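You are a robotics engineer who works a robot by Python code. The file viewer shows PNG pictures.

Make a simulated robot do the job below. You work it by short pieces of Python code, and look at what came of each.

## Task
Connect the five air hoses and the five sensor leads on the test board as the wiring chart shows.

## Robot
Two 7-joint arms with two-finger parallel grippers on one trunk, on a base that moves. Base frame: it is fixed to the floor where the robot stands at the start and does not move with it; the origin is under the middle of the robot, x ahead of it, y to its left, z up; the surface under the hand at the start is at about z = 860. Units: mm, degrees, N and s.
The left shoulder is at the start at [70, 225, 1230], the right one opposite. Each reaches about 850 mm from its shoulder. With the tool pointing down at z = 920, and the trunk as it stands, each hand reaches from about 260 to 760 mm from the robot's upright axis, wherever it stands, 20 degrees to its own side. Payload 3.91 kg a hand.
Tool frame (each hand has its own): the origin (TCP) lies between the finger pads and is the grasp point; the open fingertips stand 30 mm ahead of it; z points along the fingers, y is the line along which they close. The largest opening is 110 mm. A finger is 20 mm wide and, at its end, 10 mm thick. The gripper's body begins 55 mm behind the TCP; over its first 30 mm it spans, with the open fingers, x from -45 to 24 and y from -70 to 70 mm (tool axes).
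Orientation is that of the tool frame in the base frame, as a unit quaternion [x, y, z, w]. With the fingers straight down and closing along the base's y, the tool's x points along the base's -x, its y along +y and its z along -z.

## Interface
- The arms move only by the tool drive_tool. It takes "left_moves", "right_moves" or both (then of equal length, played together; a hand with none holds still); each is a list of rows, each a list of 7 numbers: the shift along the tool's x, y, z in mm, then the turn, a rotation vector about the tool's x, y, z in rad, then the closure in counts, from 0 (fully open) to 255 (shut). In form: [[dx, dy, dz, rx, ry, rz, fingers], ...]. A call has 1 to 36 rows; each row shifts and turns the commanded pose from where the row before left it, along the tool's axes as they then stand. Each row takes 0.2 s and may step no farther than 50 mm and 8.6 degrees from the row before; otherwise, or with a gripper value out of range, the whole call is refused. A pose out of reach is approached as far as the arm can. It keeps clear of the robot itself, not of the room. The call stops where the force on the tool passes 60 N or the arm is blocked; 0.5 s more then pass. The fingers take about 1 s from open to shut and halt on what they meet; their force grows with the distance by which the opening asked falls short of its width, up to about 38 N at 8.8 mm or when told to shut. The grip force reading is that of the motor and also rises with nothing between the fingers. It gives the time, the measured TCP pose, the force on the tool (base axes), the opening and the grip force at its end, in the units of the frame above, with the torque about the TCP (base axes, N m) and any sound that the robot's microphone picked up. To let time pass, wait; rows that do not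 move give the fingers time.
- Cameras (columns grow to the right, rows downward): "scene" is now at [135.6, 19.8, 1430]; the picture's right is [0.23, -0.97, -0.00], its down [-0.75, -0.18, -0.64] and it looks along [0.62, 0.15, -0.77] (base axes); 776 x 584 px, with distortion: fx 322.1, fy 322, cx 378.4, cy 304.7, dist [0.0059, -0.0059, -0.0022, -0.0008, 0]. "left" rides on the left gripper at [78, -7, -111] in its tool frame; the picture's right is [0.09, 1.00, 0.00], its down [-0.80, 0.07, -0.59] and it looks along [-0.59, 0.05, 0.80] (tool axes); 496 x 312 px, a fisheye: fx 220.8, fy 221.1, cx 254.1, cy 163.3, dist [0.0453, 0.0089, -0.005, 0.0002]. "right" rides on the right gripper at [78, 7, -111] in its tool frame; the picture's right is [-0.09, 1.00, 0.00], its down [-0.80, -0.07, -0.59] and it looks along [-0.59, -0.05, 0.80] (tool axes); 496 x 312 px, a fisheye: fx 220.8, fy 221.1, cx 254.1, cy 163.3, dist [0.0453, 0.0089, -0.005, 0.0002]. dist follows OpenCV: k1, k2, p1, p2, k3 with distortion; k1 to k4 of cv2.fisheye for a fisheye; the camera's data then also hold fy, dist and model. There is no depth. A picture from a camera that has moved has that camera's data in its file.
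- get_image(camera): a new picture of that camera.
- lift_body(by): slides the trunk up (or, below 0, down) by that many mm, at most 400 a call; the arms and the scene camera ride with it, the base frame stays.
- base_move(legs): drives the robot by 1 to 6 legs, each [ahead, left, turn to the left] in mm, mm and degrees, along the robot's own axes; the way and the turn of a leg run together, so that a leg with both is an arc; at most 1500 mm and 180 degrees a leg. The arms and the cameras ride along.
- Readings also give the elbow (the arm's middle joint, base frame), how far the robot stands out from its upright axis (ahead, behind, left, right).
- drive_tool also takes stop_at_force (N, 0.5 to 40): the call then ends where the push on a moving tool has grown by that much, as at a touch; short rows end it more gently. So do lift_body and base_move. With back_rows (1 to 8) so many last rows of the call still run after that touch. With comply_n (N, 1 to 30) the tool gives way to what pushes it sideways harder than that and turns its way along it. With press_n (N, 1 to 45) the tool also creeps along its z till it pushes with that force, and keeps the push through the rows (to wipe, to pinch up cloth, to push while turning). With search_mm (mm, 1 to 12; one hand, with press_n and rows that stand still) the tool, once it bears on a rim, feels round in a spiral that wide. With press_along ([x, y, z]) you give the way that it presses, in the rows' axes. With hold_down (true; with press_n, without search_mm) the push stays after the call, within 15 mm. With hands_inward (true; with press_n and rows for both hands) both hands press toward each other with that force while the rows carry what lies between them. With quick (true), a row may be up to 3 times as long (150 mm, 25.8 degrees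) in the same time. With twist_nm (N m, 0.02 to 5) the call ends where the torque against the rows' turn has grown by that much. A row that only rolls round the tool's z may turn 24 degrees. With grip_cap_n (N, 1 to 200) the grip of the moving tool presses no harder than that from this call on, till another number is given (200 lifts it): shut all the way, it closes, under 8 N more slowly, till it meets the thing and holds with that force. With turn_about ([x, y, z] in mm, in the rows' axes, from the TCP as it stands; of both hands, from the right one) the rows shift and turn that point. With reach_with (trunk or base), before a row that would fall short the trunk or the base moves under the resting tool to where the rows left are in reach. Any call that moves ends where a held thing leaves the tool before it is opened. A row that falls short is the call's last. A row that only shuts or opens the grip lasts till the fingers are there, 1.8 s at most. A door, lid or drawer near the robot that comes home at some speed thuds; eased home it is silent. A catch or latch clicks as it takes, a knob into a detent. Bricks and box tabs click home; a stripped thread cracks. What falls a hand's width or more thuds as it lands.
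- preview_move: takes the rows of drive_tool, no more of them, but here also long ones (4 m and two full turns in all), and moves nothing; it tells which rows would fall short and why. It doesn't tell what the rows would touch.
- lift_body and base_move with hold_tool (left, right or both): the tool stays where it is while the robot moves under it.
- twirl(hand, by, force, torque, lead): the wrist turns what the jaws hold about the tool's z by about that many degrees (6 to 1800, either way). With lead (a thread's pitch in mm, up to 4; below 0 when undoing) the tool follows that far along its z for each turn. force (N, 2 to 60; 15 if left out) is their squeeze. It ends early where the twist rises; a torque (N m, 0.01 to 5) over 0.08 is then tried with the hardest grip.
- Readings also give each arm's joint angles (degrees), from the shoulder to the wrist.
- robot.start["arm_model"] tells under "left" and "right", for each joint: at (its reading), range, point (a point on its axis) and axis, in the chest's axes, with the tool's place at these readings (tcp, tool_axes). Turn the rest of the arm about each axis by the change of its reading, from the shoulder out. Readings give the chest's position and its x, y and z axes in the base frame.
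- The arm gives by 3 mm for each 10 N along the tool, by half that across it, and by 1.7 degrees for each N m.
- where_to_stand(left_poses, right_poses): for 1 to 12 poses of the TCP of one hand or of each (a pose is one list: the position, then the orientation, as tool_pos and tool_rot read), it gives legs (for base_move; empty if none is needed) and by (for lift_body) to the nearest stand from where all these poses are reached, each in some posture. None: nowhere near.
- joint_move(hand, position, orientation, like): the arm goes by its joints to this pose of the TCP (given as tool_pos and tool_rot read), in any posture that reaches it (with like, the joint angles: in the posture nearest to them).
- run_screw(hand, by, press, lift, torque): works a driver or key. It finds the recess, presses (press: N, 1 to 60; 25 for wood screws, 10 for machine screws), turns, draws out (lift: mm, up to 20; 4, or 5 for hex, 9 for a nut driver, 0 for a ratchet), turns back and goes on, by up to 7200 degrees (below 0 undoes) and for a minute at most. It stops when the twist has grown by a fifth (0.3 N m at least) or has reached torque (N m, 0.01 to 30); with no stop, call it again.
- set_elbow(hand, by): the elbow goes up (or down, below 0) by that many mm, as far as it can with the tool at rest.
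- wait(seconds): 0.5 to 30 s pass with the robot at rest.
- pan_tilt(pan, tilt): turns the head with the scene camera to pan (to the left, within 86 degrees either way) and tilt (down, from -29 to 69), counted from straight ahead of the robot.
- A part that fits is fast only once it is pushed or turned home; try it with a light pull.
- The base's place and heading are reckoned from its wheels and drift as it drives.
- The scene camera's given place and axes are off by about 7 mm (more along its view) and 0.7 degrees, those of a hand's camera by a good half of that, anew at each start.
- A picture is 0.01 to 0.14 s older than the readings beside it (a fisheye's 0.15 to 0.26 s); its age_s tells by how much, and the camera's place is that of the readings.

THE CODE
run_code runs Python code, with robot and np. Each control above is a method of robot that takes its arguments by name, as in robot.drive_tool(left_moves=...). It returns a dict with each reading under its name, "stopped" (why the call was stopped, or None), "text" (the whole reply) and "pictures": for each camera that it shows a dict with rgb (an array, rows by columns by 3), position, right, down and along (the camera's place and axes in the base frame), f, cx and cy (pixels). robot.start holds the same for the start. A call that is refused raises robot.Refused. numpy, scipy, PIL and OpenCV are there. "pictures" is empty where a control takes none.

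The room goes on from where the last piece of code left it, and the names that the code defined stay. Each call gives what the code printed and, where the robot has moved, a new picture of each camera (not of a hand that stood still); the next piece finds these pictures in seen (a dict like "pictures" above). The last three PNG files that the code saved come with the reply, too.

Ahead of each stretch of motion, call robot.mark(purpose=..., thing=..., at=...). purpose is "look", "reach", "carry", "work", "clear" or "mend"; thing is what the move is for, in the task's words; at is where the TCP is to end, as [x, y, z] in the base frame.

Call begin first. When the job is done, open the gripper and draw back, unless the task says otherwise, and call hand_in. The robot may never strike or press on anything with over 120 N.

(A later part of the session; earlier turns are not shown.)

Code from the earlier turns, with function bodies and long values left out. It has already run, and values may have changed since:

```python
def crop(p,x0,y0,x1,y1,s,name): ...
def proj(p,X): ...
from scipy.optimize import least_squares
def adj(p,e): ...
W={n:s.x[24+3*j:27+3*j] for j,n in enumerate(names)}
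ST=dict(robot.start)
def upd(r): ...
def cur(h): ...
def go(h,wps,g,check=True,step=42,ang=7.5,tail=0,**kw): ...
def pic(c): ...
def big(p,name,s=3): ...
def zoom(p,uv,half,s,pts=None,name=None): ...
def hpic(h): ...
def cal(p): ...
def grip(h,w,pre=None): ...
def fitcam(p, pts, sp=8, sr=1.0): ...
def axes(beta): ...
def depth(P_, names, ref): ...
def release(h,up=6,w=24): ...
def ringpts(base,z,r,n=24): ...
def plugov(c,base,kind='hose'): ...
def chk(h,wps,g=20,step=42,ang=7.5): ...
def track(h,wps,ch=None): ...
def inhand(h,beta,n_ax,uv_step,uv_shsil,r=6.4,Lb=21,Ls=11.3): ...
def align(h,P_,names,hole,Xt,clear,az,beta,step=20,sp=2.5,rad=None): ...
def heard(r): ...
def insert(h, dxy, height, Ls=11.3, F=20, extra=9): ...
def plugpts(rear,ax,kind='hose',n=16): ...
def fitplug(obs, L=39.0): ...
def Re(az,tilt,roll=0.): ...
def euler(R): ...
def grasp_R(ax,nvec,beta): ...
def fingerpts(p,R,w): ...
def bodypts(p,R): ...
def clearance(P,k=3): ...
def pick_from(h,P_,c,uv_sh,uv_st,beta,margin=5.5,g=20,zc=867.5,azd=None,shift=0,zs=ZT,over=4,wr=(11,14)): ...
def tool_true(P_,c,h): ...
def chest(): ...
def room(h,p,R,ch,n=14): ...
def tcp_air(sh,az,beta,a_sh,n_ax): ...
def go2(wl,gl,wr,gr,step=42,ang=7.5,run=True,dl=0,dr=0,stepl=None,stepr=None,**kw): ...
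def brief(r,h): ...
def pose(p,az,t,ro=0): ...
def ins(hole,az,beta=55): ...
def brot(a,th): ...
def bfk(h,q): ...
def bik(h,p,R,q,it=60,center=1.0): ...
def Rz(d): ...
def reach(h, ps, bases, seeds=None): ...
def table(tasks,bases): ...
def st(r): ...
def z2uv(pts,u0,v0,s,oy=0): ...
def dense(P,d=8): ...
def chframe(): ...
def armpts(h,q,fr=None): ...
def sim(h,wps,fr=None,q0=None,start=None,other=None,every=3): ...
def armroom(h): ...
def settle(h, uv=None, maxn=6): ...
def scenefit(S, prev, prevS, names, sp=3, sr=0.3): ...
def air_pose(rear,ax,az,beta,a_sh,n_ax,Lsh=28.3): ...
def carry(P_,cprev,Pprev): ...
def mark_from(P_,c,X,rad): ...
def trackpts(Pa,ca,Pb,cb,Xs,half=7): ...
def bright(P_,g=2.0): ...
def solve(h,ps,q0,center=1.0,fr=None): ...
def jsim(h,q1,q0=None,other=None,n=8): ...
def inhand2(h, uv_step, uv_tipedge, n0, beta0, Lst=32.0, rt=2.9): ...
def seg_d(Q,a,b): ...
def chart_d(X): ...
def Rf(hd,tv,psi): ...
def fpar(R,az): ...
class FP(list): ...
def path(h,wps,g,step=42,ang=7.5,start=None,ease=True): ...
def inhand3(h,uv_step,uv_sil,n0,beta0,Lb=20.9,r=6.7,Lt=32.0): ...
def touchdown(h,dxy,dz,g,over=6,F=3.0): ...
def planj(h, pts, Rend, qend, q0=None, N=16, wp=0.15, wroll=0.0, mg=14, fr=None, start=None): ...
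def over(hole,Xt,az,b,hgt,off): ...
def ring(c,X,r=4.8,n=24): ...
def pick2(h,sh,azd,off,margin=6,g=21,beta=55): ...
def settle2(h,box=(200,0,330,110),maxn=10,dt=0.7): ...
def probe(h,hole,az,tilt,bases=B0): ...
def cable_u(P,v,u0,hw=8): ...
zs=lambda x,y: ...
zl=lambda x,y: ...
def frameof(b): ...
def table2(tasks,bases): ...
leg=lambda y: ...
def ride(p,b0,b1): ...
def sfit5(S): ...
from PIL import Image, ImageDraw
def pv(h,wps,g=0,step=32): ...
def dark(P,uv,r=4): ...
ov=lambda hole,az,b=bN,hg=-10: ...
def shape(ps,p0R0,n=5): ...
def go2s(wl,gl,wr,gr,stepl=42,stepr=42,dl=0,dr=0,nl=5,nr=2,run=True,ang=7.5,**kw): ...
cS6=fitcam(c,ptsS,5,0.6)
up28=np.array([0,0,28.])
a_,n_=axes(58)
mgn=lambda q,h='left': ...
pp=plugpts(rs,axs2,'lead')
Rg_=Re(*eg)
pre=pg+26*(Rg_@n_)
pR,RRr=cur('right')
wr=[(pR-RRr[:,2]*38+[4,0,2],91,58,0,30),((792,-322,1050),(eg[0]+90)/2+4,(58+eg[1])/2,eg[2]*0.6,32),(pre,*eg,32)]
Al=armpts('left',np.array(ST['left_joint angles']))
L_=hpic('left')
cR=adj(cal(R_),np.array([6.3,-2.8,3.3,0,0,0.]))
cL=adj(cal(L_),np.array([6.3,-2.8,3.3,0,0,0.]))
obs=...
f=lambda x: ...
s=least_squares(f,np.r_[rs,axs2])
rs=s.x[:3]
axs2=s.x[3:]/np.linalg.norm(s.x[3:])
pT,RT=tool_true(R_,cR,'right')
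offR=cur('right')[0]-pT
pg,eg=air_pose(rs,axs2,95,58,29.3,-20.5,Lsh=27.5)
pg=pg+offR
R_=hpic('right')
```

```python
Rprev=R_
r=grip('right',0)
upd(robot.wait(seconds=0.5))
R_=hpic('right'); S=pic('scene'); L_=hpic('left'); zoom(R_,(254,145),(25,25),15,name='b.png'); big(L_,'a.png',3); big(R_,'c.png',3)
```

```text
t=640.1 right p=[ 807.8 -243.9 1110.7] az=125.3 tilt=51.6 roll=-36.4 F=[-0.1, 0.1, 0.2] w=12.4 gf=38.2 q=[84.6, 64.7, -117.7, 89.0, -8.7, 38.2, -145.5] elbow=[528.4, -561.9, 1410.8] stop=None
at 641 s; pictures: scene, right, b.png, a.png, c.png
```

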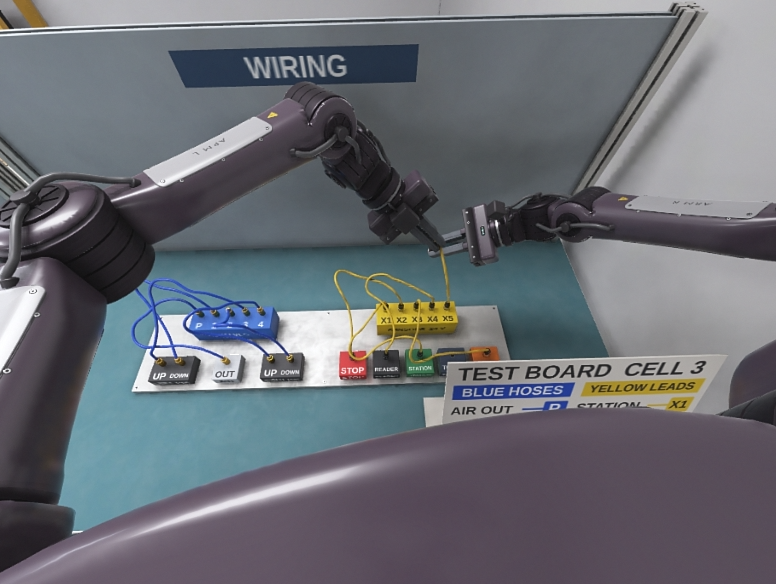

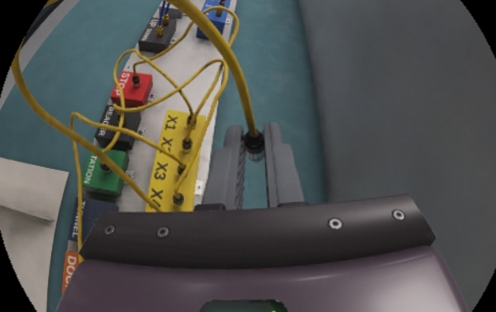

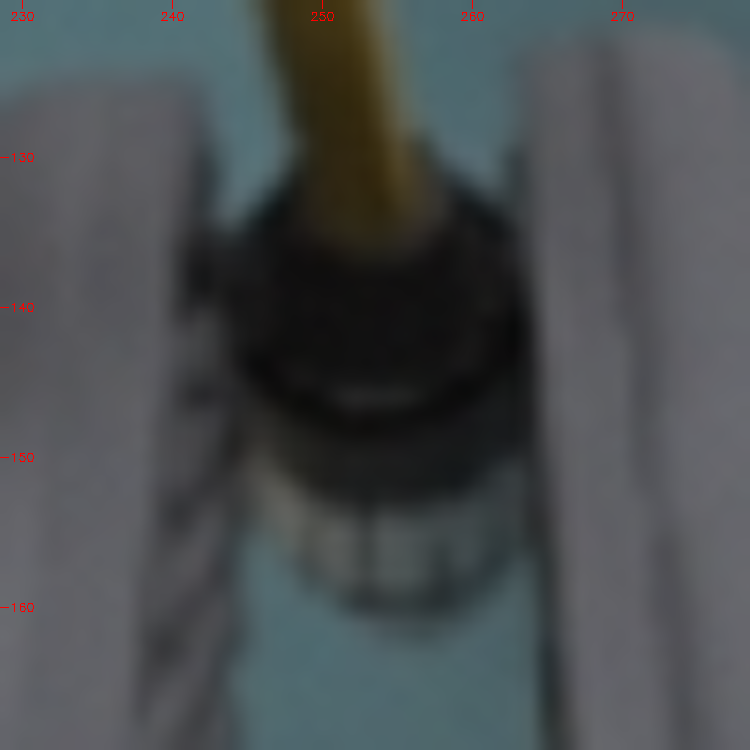

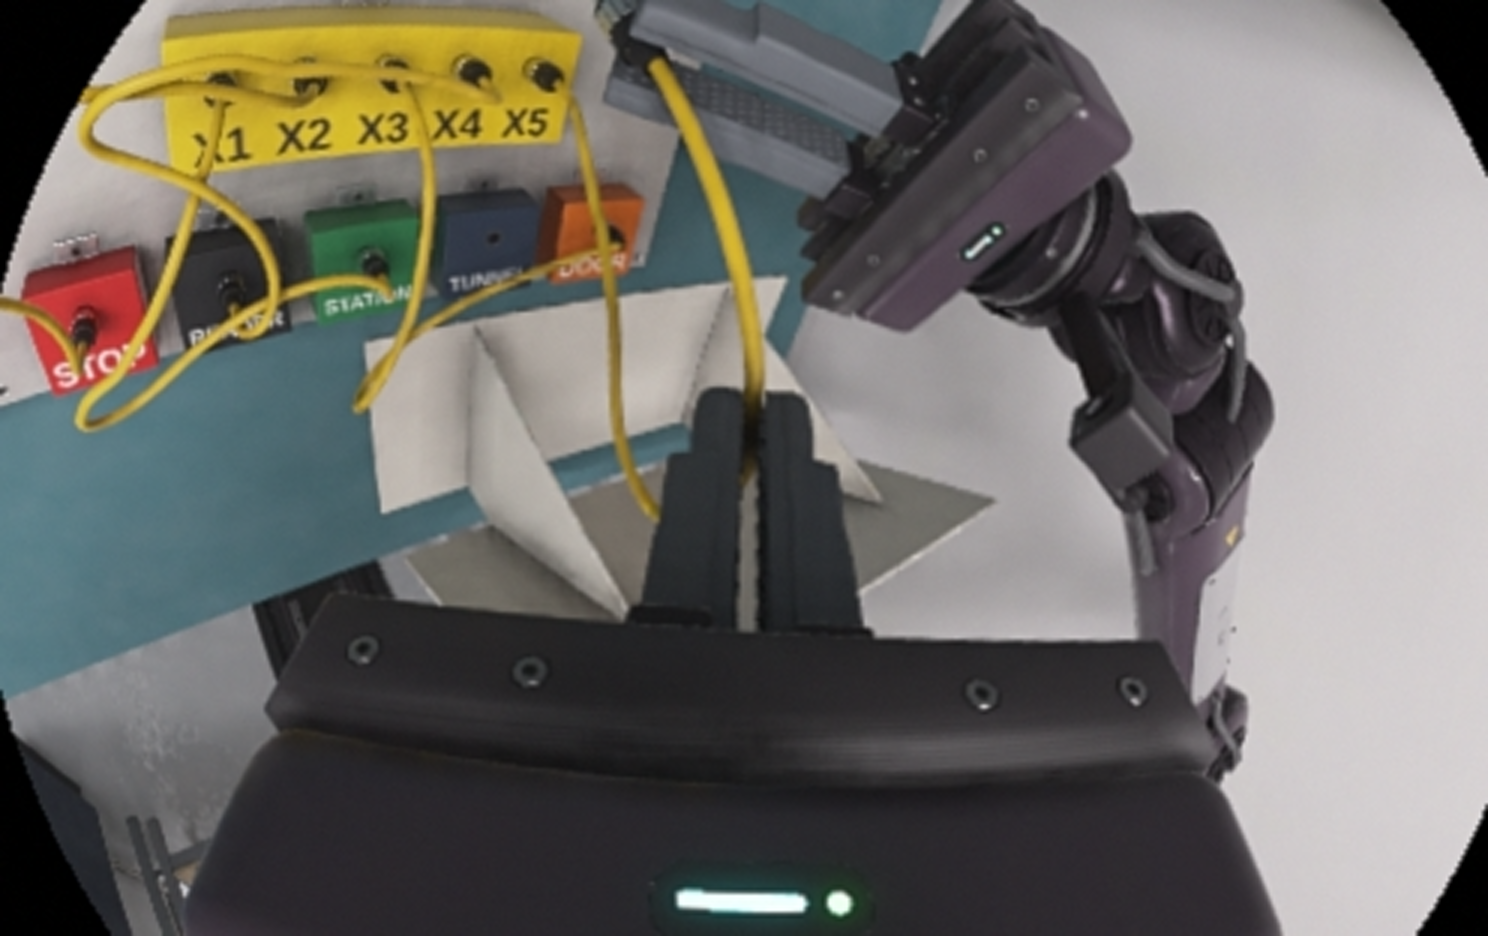

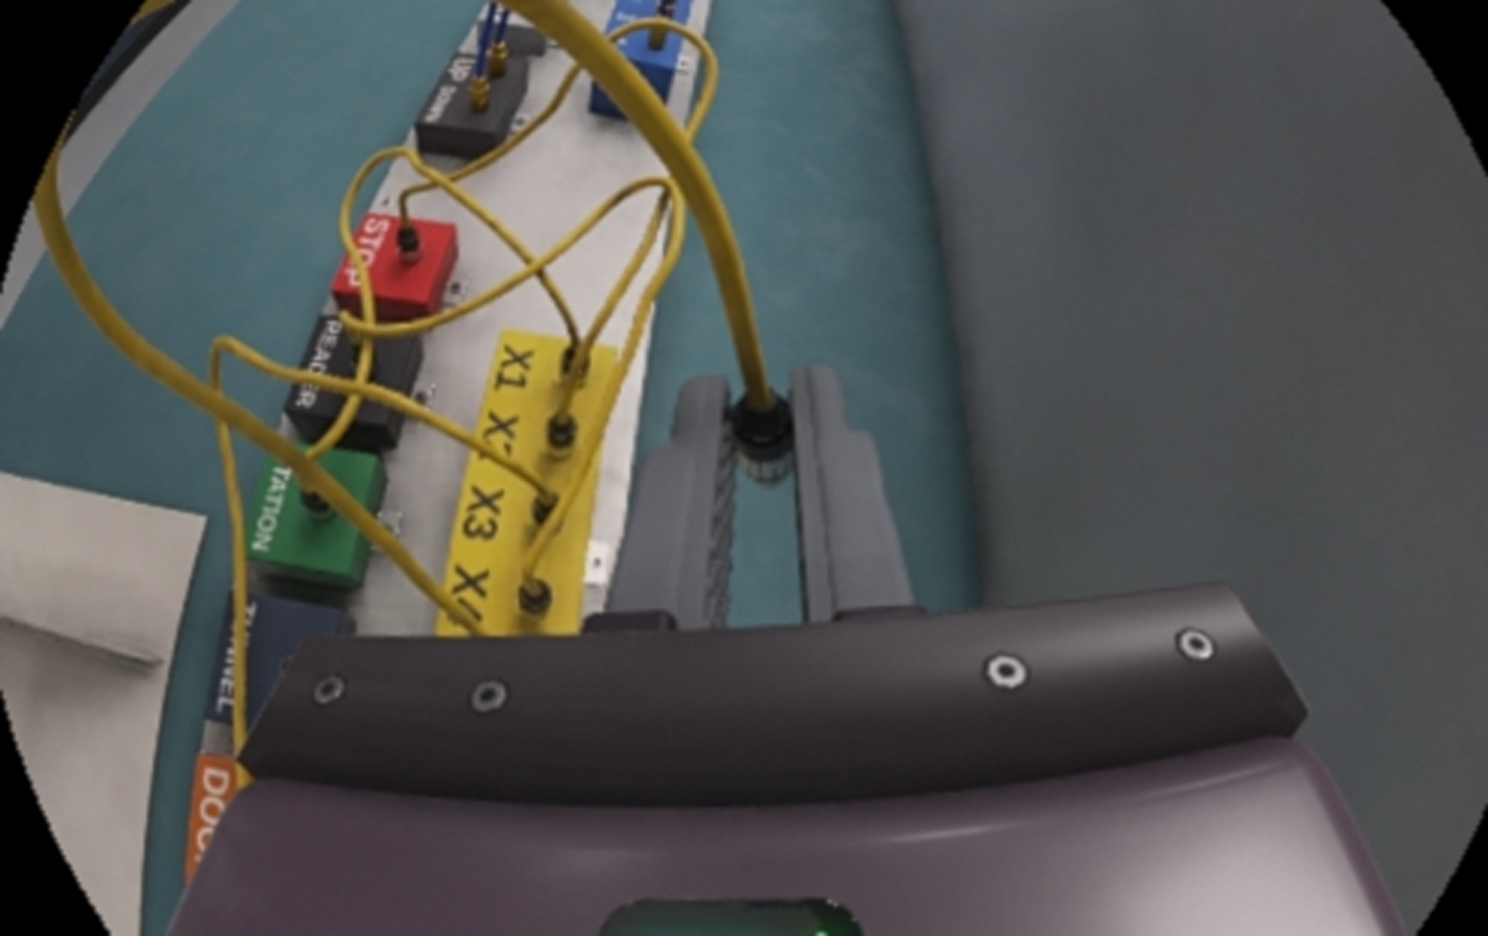

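```python
XtR,bR=inhand2('right',(253.4,138.6),(256.3,162.4),-19.7,58,Lst=30.7,rt=4.3); print(XtR)
offR=np.array([-6.3,3.2,-3.0]); hT=113
pe=over('TUNNEL',XtR,hT,bR,9,offR); print(pe.round(1))
pL,RL=cur('left')
wl=[(pL-RL[:,2]*45,5,-15,-42,30),((720,-70,1300),3,-5,-38,30)]
wr=[((800,-305,1098),116,54,-22),((752,-345,1052),110,57,-6),((700,-330,990),hT,bR),((pe[0]+24,pe[1]-3,pe[2]+2),hT,bR),(pe,hT,bR)]
QL=sim('left',wl,every=2); QR=sim('right',wr+[(pe-[0,0,21],hT,bR)],every=1)
# body against the DOOR plug and the sensor block when seated
def inbody(X,p,R):
    Y=(X-p)@R; d_=np.maximum(np.maximum(np.array([-45,-70,-120])-Y,Y-np.array([24,70,-55])),0); return np.linalg.norm(d_,axis=1).min()
ps_=over('TUNNEL',XtR,hT,bR,-11,0); Rs_=Re(hT,bR)
print('DOOR plug',inbody(plugpts(W['DOOR']+up28,np.array([0,0,-1.]),'lead'),ps_,Rs_).round(1),'X5 plug',inbody(plugpts(W['X5']+up28,np.array([0,0,-1.]),'lead'),ps_,Rs_).round(1),'block',inbody(np.array([[x,-305,933] for x in range(718,783,4)]),ps_,Rs_).round(1))
go2s(wl,30,wr,0,stepl=28,stepr=26,nl=2,nr=3,dr=3,run=False)
```

```text
beta 57.5 step a 9.2 n -19.6 y [ 0.1 -0.1]
[-23.10872777  -0.05882826  37.98565766]
[ 651.7 -297.1  948.7]
1 [ 755. -163. 1242.] [ 90.  10. -88.  70. -61.  33. -21.] err 0.0 elb [ 553.  198. 1434.] chart 221 wall 160 hoses 134 other nan
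3 [ 742. -109. 1281.] [ 97.  21. -89.  81. -61.  34. -20.] err 0.0 elb [ 531.  247. 1466.] chart 235 wall 177 hoses 146 other nan
5 [ 720.  -70. 1300.] [102.  29. -91.  92. -60.  33. -21.] err 0.0 elb [ 503.  286. 1488.] chart 244 wall 206 hoses 162 other nan
0 [ 807. -266. 1109.] [  85.   66. -117.   87.  -13.   42. -146.] err 0.0 elb [ 529. -570. 1410.] chart 57 wall 150 hoses 104 other nan
1 [ 800. -305. 1098.] [  86.   66. -119.   82.  -20.   50. -149.] err 0.0 elb [ 530. -570. 1412.] chart 57 wall 154 hoses 115 other nan
2 [ 779. -333. 1078.] [  86.   64. -122.   77.  -24.   58. -152.] err 0.0 elb [ 535. -565. 1410.] chart 62 wall 166 hoses 120 other nan
3 [ 751. -345. 1051.] [  85.   62. -127.   74.  -25.   62. -155.] err 0.0 elb [ 542. -559. 1405.] chart 68 wall 185 hoses 116 other nan
4 [ 724. -340. 1021.] [  82.   58. -131.   72.  -23.   64. -157.] err 0.0 elb [ 555. -546. 1395.] chart 81 wall 202 hoses 85 other nan
5 [ 699. -330.  989.] [  78.   56. -132.   72.  -19.   64. -158.] err 0.0 elb [ 561. -536. 1381.] chart 91 wall 217 hoses 46 other nan
6 [ 685. -307.  958.] [  72.   53. -130.   71.  -15.   60. -155.] err 0.0 elb [ 564. -527. 1360.] chart 86 wall 232 hoses 21 other nan
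7 [ 652. -297.  946.] [  70.   55. -130.   76.  -14.   55. -156.] err 0.0 elb [ 555. -535. 1357.] chart 60 wall 265 hoses -1 other nan
8 [ 652. -297.  928.] [  67.   53. -129.   72.  -11.   56. -156.] err 0.0 elb [ 559. -526. 1344.] chart 58 wall 265 hoses 2 other nan
DOOR plug 7.0 X5 plug 39.1 block 23.5
17 every row is in reach
at 641 s; pictures: scene
```

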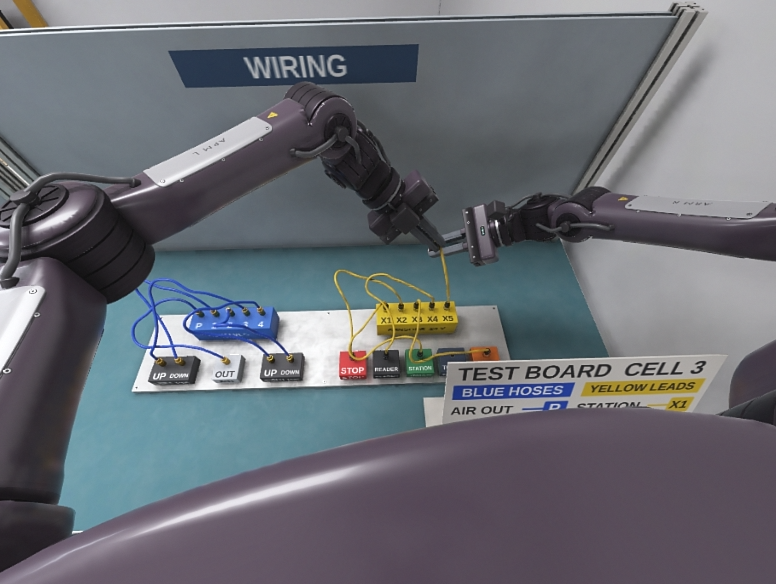

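```python
robot.mark(purpose='clear',thing='sensor lead TUNNEL-X5: left hand lets go of the cable',at=[720,-70,1300])
r=grip('left',30)
robot.mark(purpose='carry',thing='sensor lead TUNNEL-X5: second plug to TUNNEL',at=[float(v) for v in pe])
r=go2s(wl,30,wr,0,stepl=28,stepr=24,nl=2,nr=3,dr=1)
if r is not None:
    upd(robot.wait(seconds=0.5)); R_=hpic('right'); S=pic('scene'); big(R_,'a.png',3); zoom(R_,(254,155),(30,35),12,name='b.png'); crop(S,320,230,540,400,5,'c.png')
```

```text
t=641.5 left p=[ 748.7 -199.6 1205.7] az=4.8 tilt=-15.1 roll=-42.0 F=[0.2, 0.1, -0.7] w=29.9 gf=0.1 q=[84.8, 4.7, -86.9, 65.4, -60.7, 27.7, -23.3] elbow=[548.8, 172.9, 1409.6] stop=None
16 every row is in reach
t=645.7 left p=[ 721.   -70.2 1299.9] az=2.8 tilt=-4.8 roll=-37.8 F=[1.2, 0.6, 0.0] w=29.9 gf=0.0 q=[94.1, 27.9, -80.6, 89.4, -70.2, 27.4, -25.8] elbow=[503.8, 281.7, 1458.2] stop=None
t=645.7 right p=[ 650.6 -297.2  949.2] az=112.4 tilt=57.4 roll=0.0 F=[0.2, 0.1, 0.1] w=12.4 gf=38.4 q=[70.2, 55.4, -129.2, 76.5, -13.6, 55.1, -156.4] elbow=[546.5, -534.9, 1361.0] stop=None
at 646 s; pictures: scene, right, left, a.png, b.png, c.png
```

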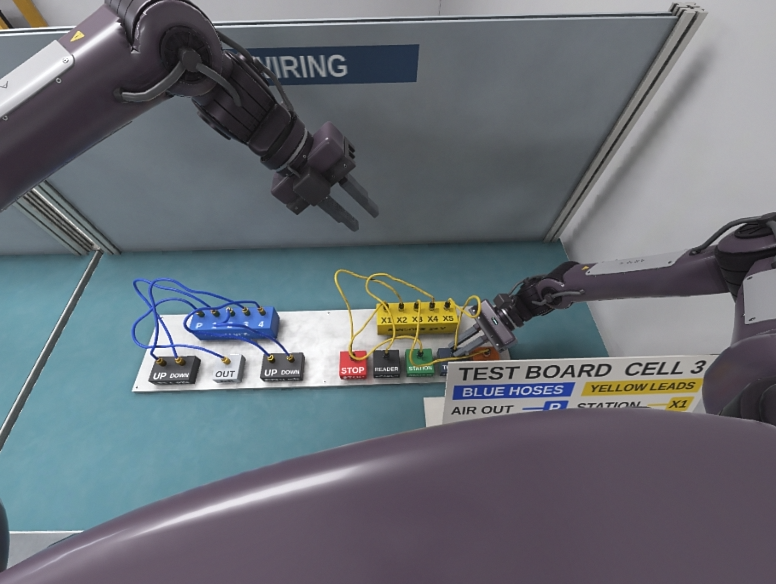

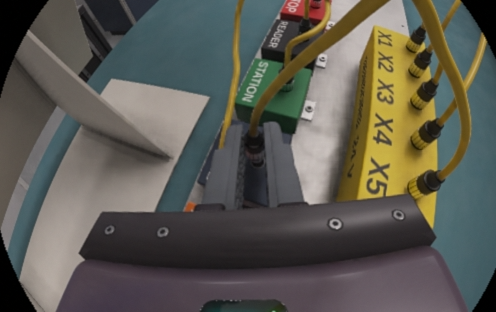

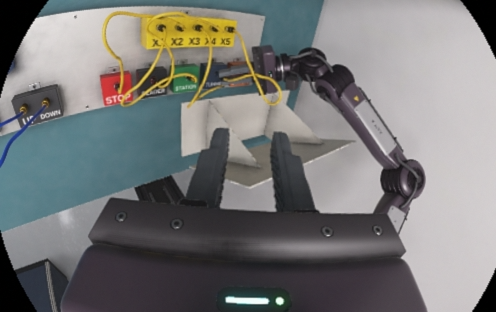

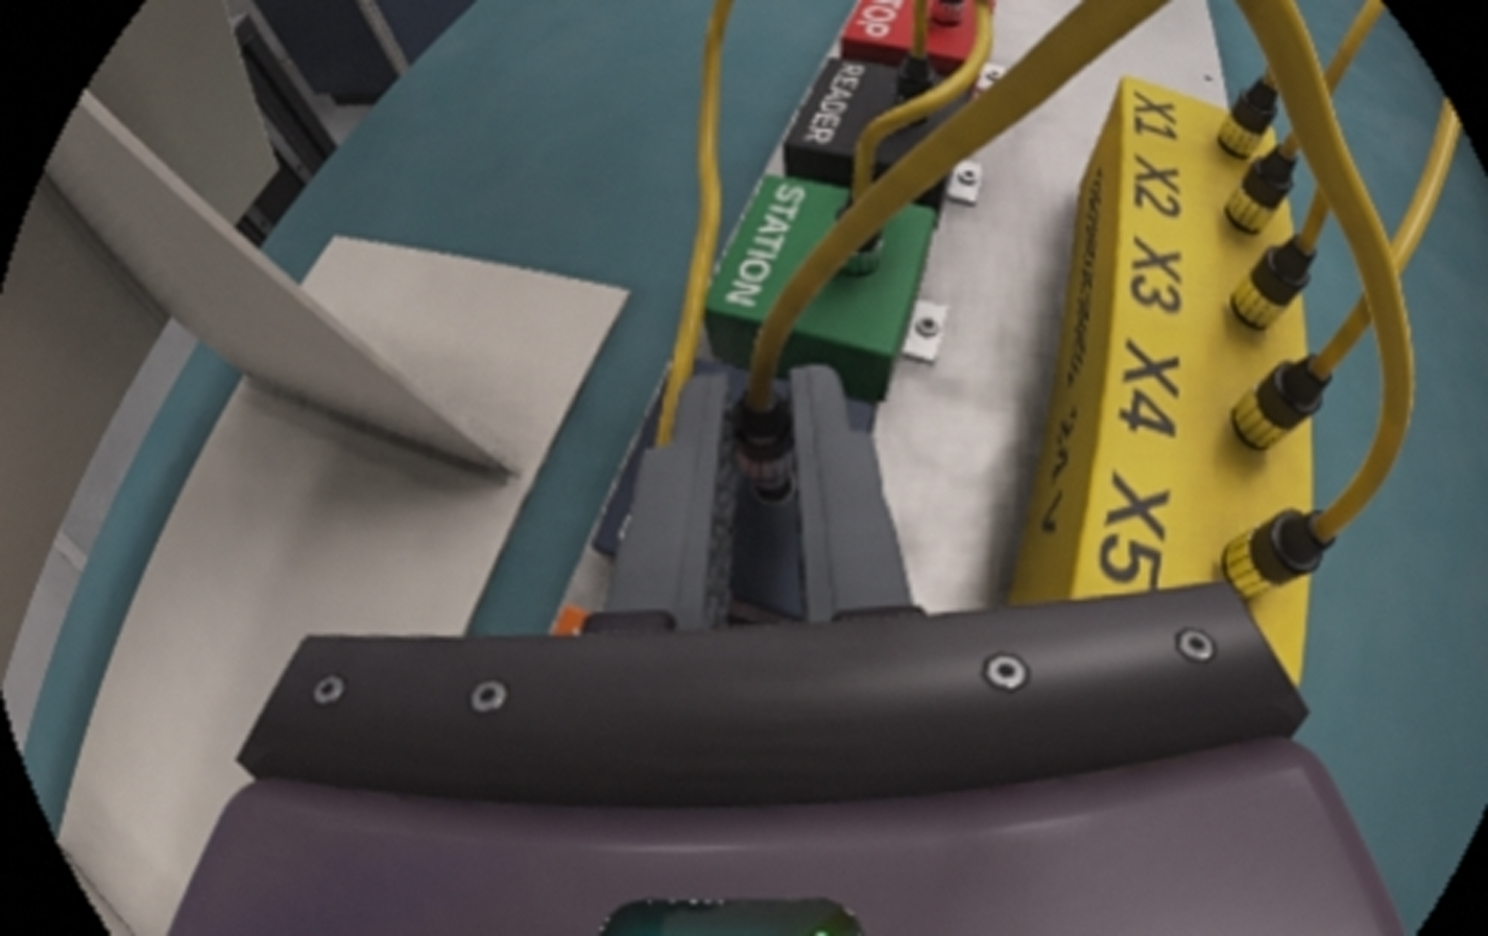

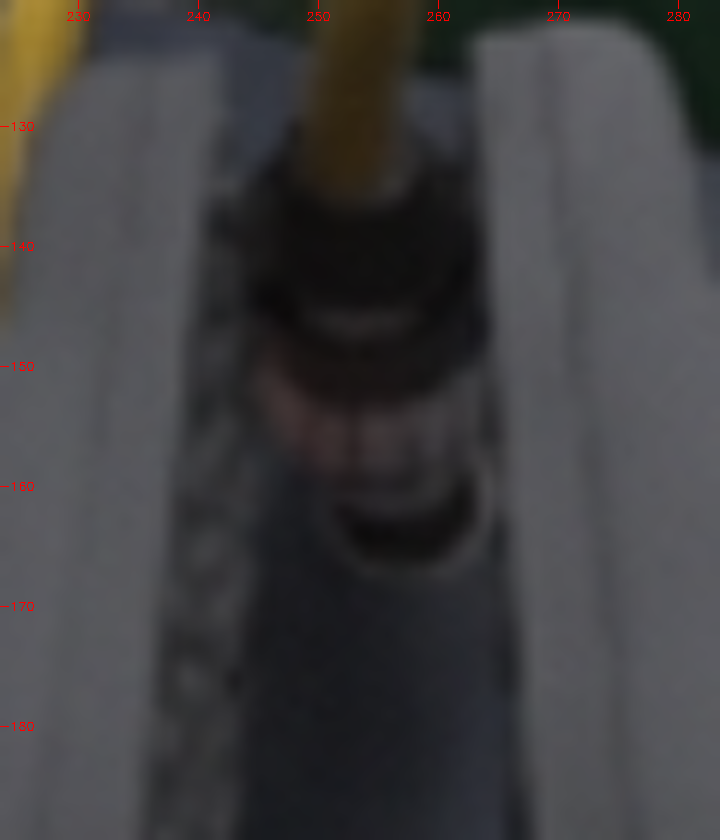

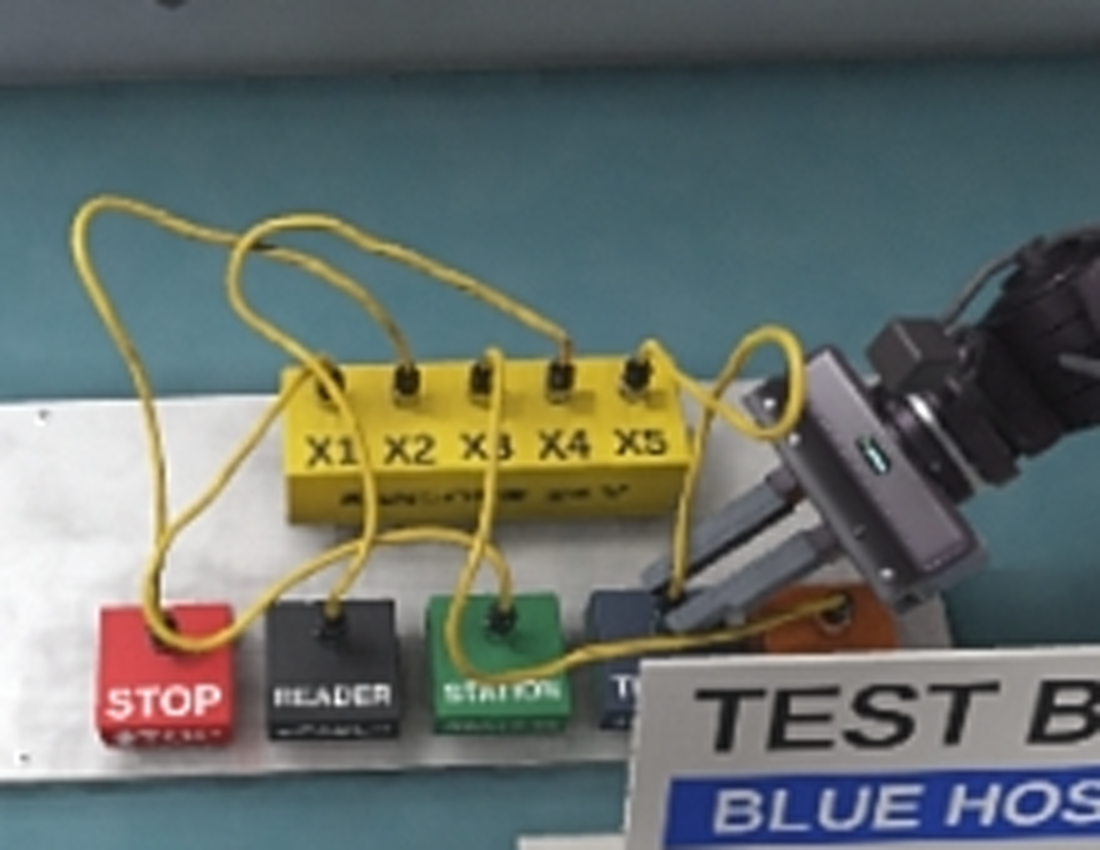

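```python
c0=adj(cal(R_),np.array([6.3,-3,3,0,0,0.]))
usb=dark(R_,(403,26),2); print(usb,proj(c0,W['sBM']))
cR=fitcam(c0,[(W['TUNNEL'],257.3,160.9),(W['sBM'],*usb),(W['X5']+up28,440.5,175.5),(W['X4']+up28,439.5,121.7)],3,0.4)
pT,RT=tool_true(R_,cR,'right')
d=W['TUNNEL']-(pT+RT@XtR); print('d',d.round(2),'off',(cur('right')[0]-pT).round(2))
zoom(R_,(256,156),(20,20),16,pts=np.vstack([ring(cR,W['TUNNEL']),ring(cR,pT+RT@XtR,4.3,12)]),name='b.png')
zoom(R_,(425,115),(45,90),6,pts=np.vstack([proj(cR,plugpts(W[k]+up28,np.array([0,0,-1.]),'lead',8)[:32]) for k in('X1','X2','X3','X4','X5')]),name='a.png')
```

```text
(np.float64(402.29296875), np.float64(25.71875)) [400.70423447  26.77598395]
  cam fix [-1.92 -0.48 -4.26  0.14 -0.02  0.  ] res [0.1, 0.2, 0.2, 0.4]
d [ 0.4  -0.21 -7.14] off [-6.71  3.14 -0.62]
at 646 s; pictures: b.png, a.png
```

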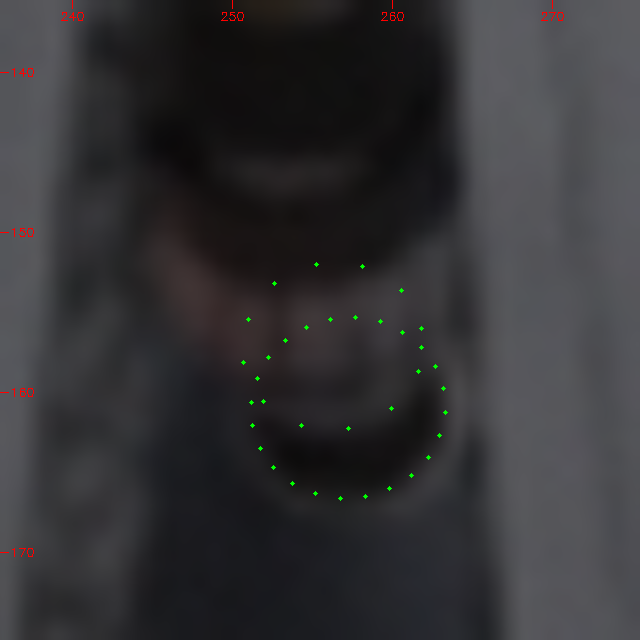

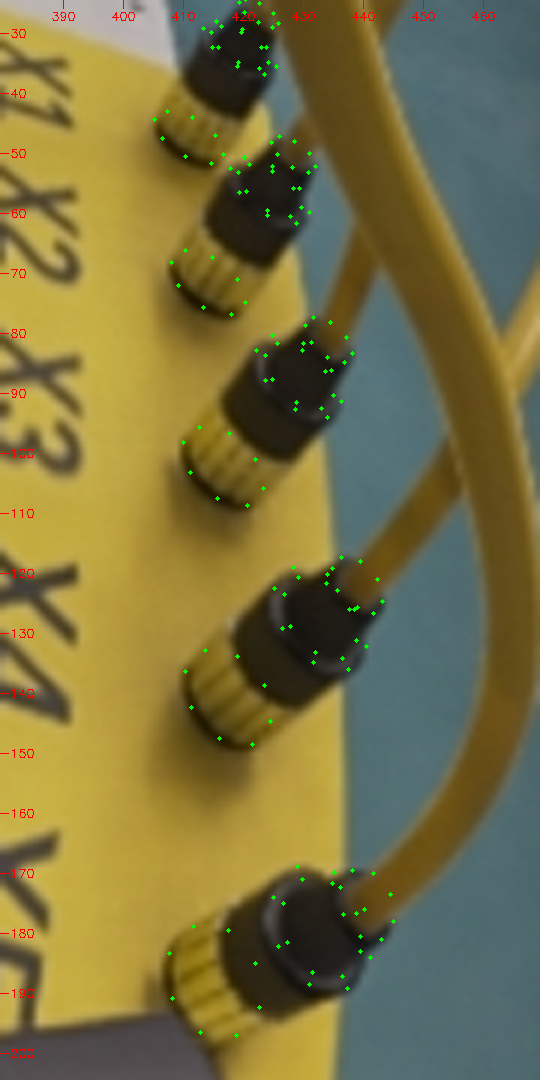

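```python
robot.mark(purpose='work',thing='sensor lead TUNNEL-X5: plug into TUNNEL',at=[651,-297,930])
ok=insert('right',(0.3,0.0),8.0,Ls=10.5); print(ok)
```

```text
t=647.6 right p=[ 650.7 -297.1  945.2] az=112.4 tilt=57.4 roll=0.0 F=[0.1, 0.3, 0.1] w=12.5 gf=38.0 q=[69.5, 54.9, -129.1, 75.6, -13.2, 55.3, -156.4] elbow=[545.9, -532.3, 1356.9] stop=stopped in row 4 (right hand): the force on the tool changed by as much as was asked; the commanded pose now lies on the row's line, as far along as the tool got
   > stopped in row 4 (right hand): the force on the tool changed by as much as was asked; the commanded pose now lies on the row's line, as far along as the tool got
tip depth -4.0
on the rim
False
at 648 s; pictures: scene, right
```

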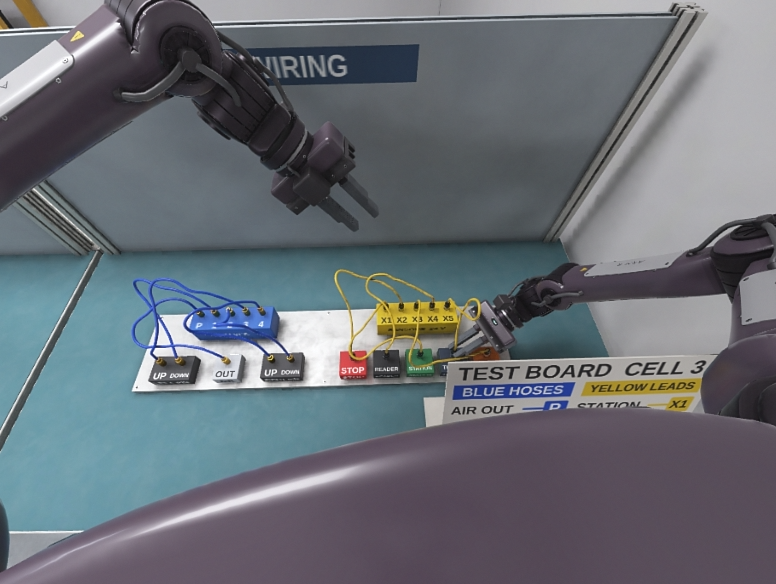

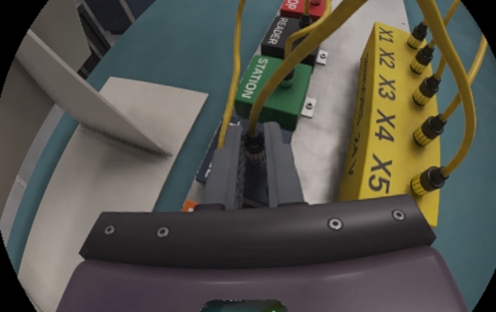

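```python
print(ST['text'][:1200])
Rprev,cprev=R_,cR
R_=hpic('right'); L_=hpic('left'); S=pic('scene'); cR=carry(R_,cprev,Rprev); pT,RT=tool_true(R_,cR,'right')
print((W['TUNNEL']-(pT+RT@XtR)).round(2))
a=zoom(bright(R_) if False else R_,(256,153),(22,24),16,pts=np.vstack([ring(cR,W['TUNNEL']),ring(cR,pT+RT@XtR,4.3,12)])); b=zoom(Rprev,(256,153),(22,24),16)
Image.fromarray(np.clip(np.hstack([a,b]).astype(float)*2.2,0,255).astype(np.uint8)).save('a.png')
zoom(L_,(245,68),(50,40),10,name='b.png'); zoom(S,(475,335),(45,35),11,name='c.png')
```

```text
clock: 0.0
left_tool_pos: [456.4, 229.9, 1099.2]
left_tool_rot: [0.0, 1.0, 0.0, -0.001]
left_ft_force: [-0.4, -0.1, -0.1]
left_wrist_torque: [0.0, 0.01, 0.0]
left_width: 110.1
left_gripper_force: 0.0
left_joint angles: [133.4, 45.9, -120.1, 108.6, -83.8, 28.1, 146.4]
left_elbow: [236.3, 428.5, 1374.6]
right_tool_pos: [467.5, -164.5, 1168.1]
right_tool_rot: [-0.001, 1.0, 0.0, -0.002]
right_ft_force: [-0.2, 0.2, -0.2]
right_wrist_torque: [-0.04, -0.01, 0.0]
right_width: 109.9
right_gripper_force: 0.1
right_joint angles: [140.1, 31.6, -119.3, 100.3, -83.8, 40.4, 149.9]
right_elbow: [248.5, -365.4, 1427.9]
trunk travel left (down, up): [-725.0, 215.0]
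robot x, y, heading: [0.9, 0.1, -0.0]
stands out: [519.0, 265.0, 506.0, 444.0]
chest position: [4.4, 1.0, 1230.6]
chest axes: [[1.0, 0.0, -0.004], [0.0, 1.0, -0.0004], [0.004, 0.0004, 1.0]]
head pan, tilt: [13.5, 50.1]
[ 2.05  0.01 -1.04]
at 648 s; pictures: a.png, b.png, c.png
```

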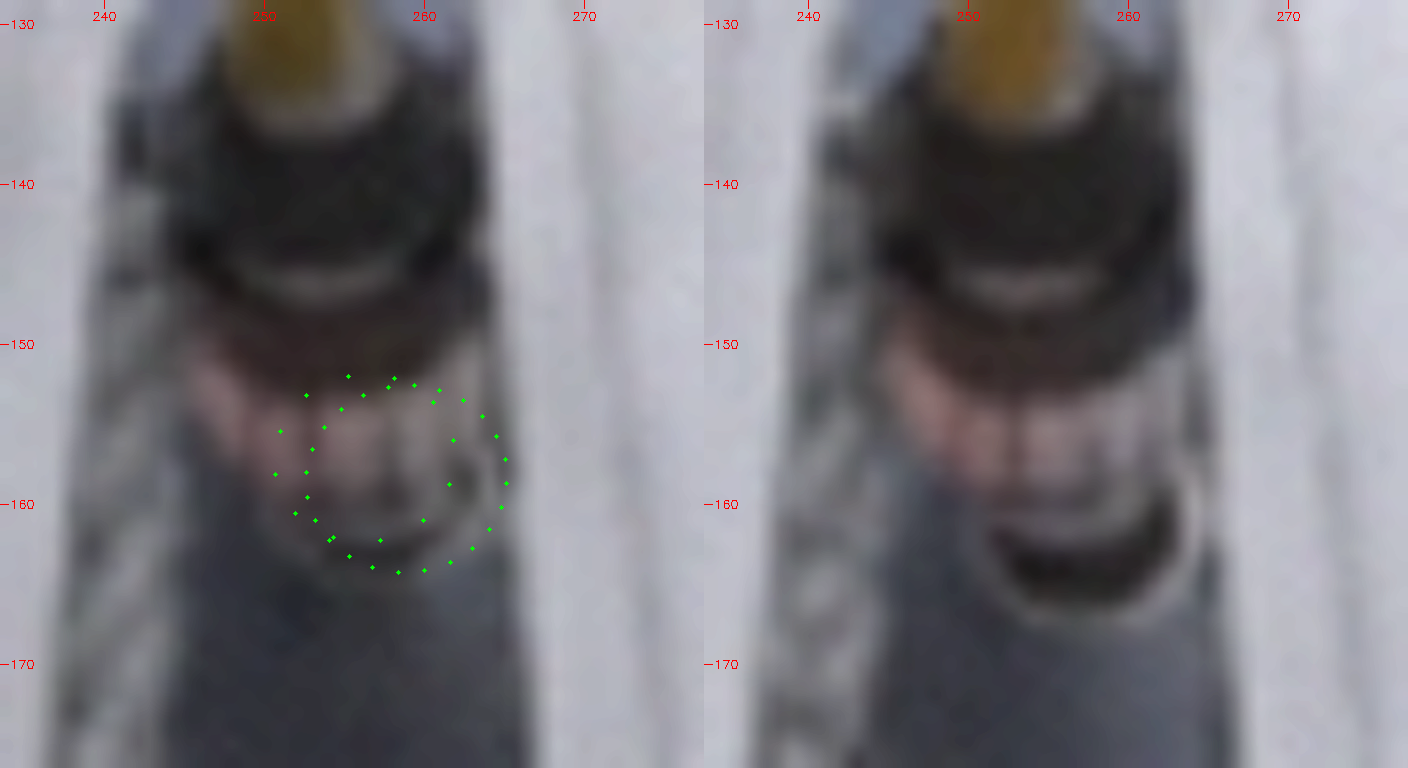

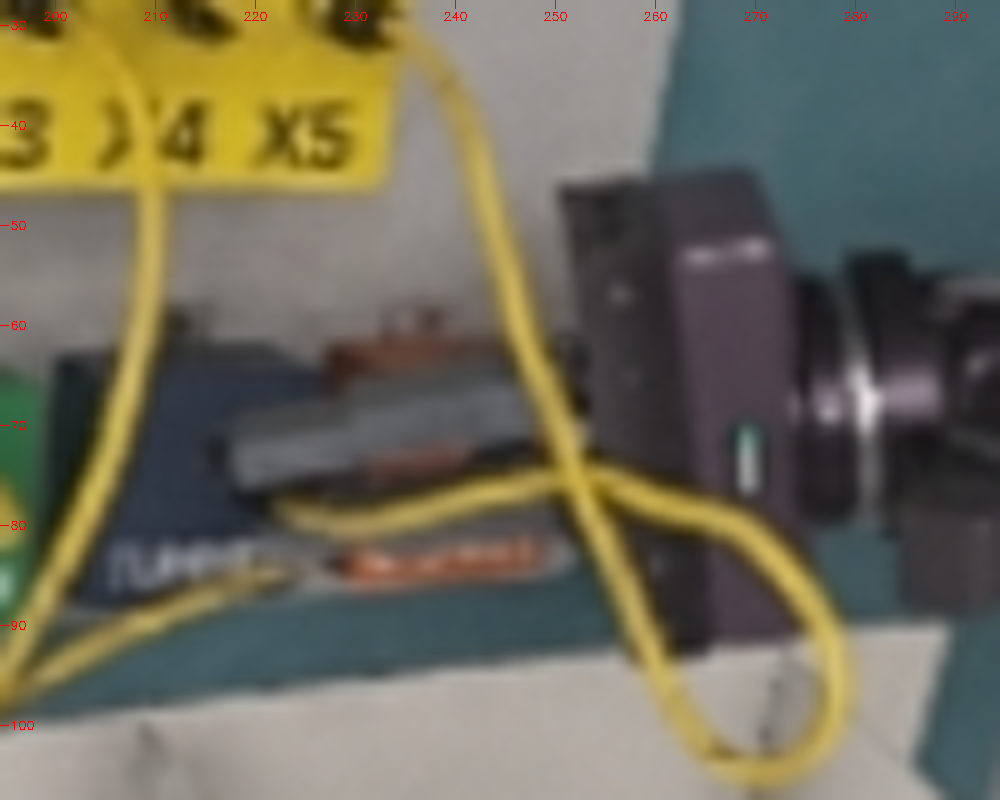

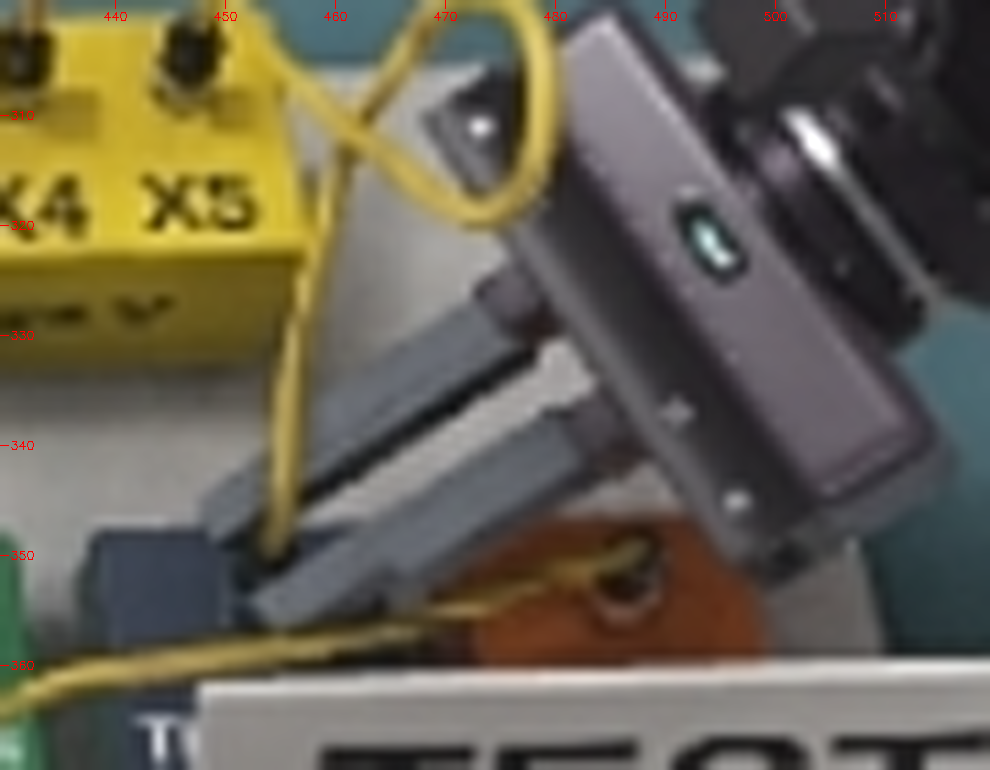

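```python
Ps=[hpic('right') for _ in range(8)]
Ra=dict(Ps[-1]); Ra['rgb']=np.mean([p['rgb'].astype(float) for p in Ps],0).astype(np.uint8)
Rb=dict(Ra); Rb['rgb']=np.clip(np.mean([p['rgb'].astype(float) for p in Ps],0)*2.8,0,255).astype(np.uint8)
zoom(Rb,(256,155),(15,15),26,name='a.png')
c0=adj(cal(Ra),np.array([6.3,-3,1,0,0,0.]))
usb=dark(Ra,(404,24),2); print(usb,proj(c0,W['sBM']))
zoom(Ra,(425,115),(45,100),6,pts=np.vstack([proj(cR,plugpts(W[k]+up28,np.array([0,0,-1.]),'lead',8)[:32]) for k in('X1','X2','X3','X4','X5')]+[proj(cR,W['sBM'])]),name='b.png')
r=upd(robot.wait(seconds=0.5)); print({k:r[k] for k in r if 'right' in k and ('force' in k or 'torque' in k or 'pos' in k)})
print([np.round(p['position'],1) for p in Ps[:3]],np.round(Rprev['position'],1))
```

```text
(np.float64(403.08032128514054), np.float64(23.365461847389557)) [403.67351831  23.27255568]
{'right_tool_pos': [651.1, -297.1, 945.1], 'right_ft_force': [0.1, 0.1, 0.5], 'right_mean force': [0.39, 0.15, 0.31], 'right_wrist_torque': [-0.04, 0.02, 0.0], 'right_gripper_force': 37.3}
[array([ 677.5, -342.2, 1070.4]), array([ 677.5, -342.2, 1070.4]), array([ 677.5, -342.2, 1070.4])] [ 679.2 -342.2 1076.4]
at 648 s; pictures: scene, a.png, b.png
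```

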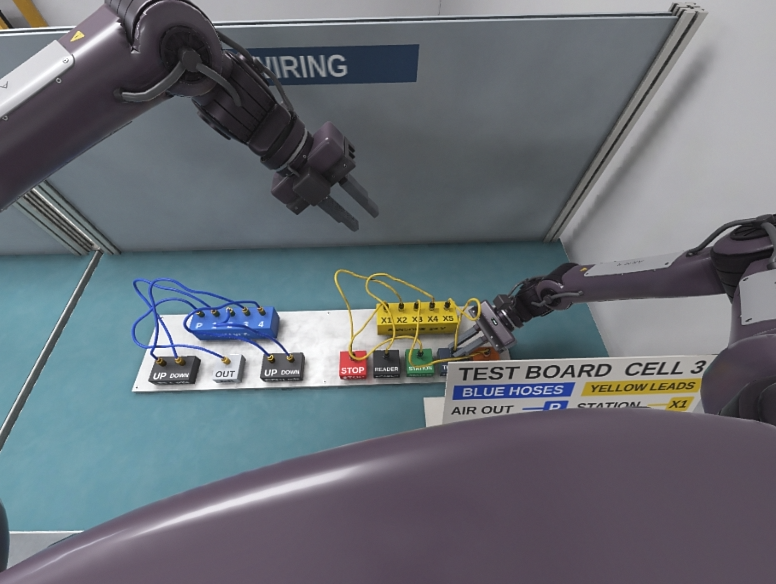

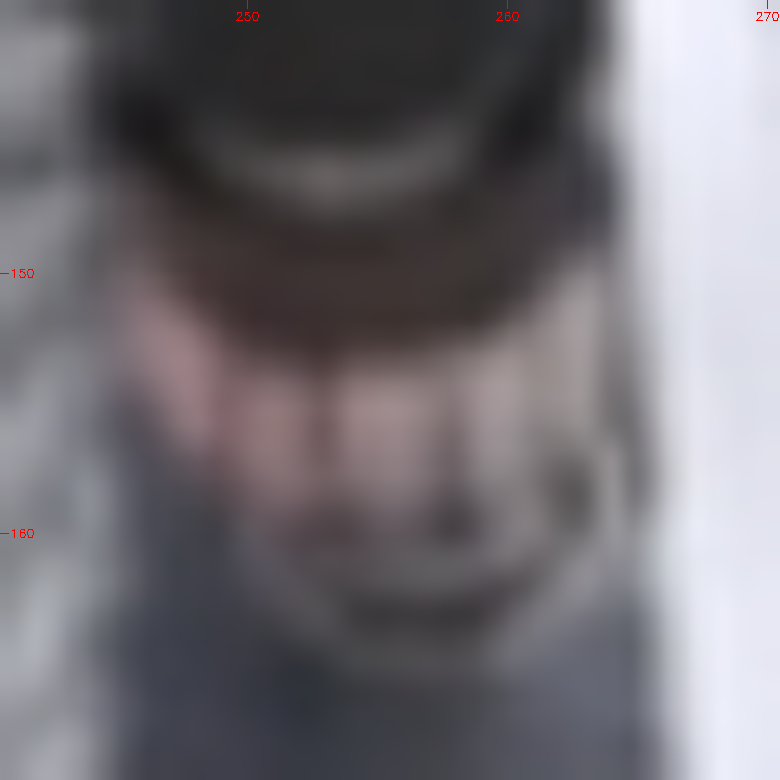

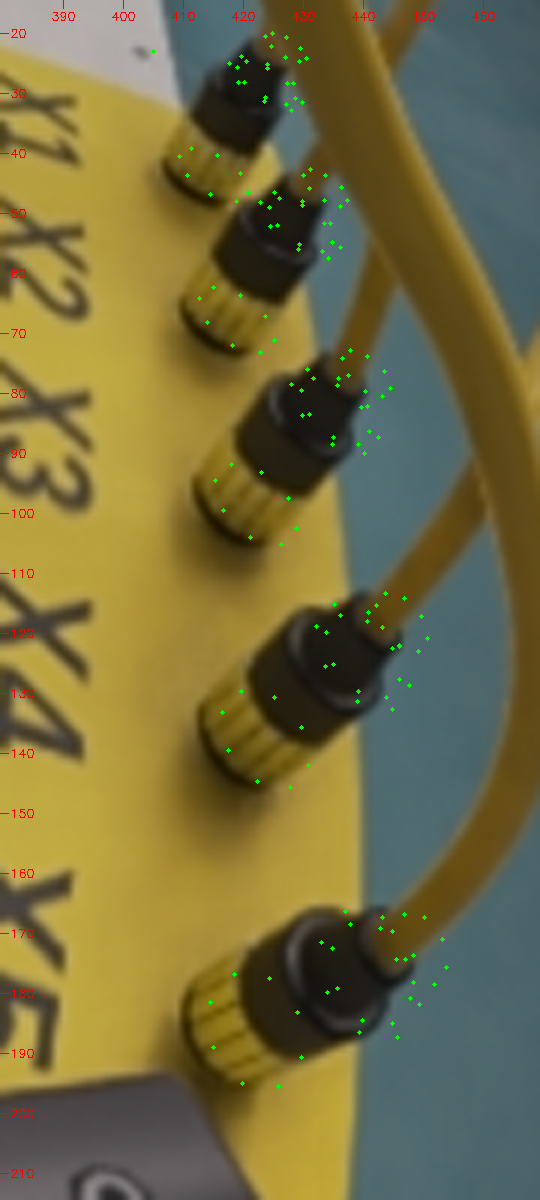

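```python
for sp in (2,6):
    cR=fitcam(c0,[(W['TUNNEL'],257.0,158.2),(W['sBM'],*usb),(W['X5']+up28,443.6,172.4),(W['X4']+up28,442.3,118.0),(W['X5'],418.5,185.5),(W['X4'],421.0,136.0),(W['X3'],419.5,97.5)],sp,0.4)
    pT,RT=tool_true(Ra,cR,'right'); d=W['TUNNEL']-(pT+RT@XtR); print('d',d.round(2),'off',(cur('right')[0]-pT).round(2), 'pic off',(tool_true(Ra,cal(Ra),'right')[0]-pT).round(2))
zoom(Ra,(425,115),(45,100),6,pts=np.vstack([proj(cR,plugpts(W[k]+up28,np.array([0,0,-1.]),'lead',8)[:32]) for k in('X1','X2','X3','X4','X5')]+[proj(cR,W['sBM'])]),name='b.png')
zoom(Rb,(256,150),(18,20),20,pts=np.vstack([ring(cR,W['TUNNEL']),proj(cR,plugpts(pT+RT@(XtR-38*axes(bR)[0]),RT@axes(bR)[0],'lead',12))]),name='a.png')
```

```text
cam fix [-0.01 -0.69 -0.22  0.04  0.07 -0.12] res [0.1, 0.5, 1.4, 0.3, 0.2, 1.5, 1.2]
d [ 0.26  0.43 -3.03] off [-6.46  3.67 -0.66] pic off [-6.24  3.57 -0.83]
  cam fix [-0.01 -0.74 -0.25  0.05  0.06 -0.11] res [0.1, 0.4, 1.4, 0.3, 0.2, 1.5, 1.2]
d [ 0.26  0.43 -3.02] off [-6.46  3.68 -0.64] pic off [-6.24  3.59 -0.81]
at 648 s; pictures: b.png, a.png
```

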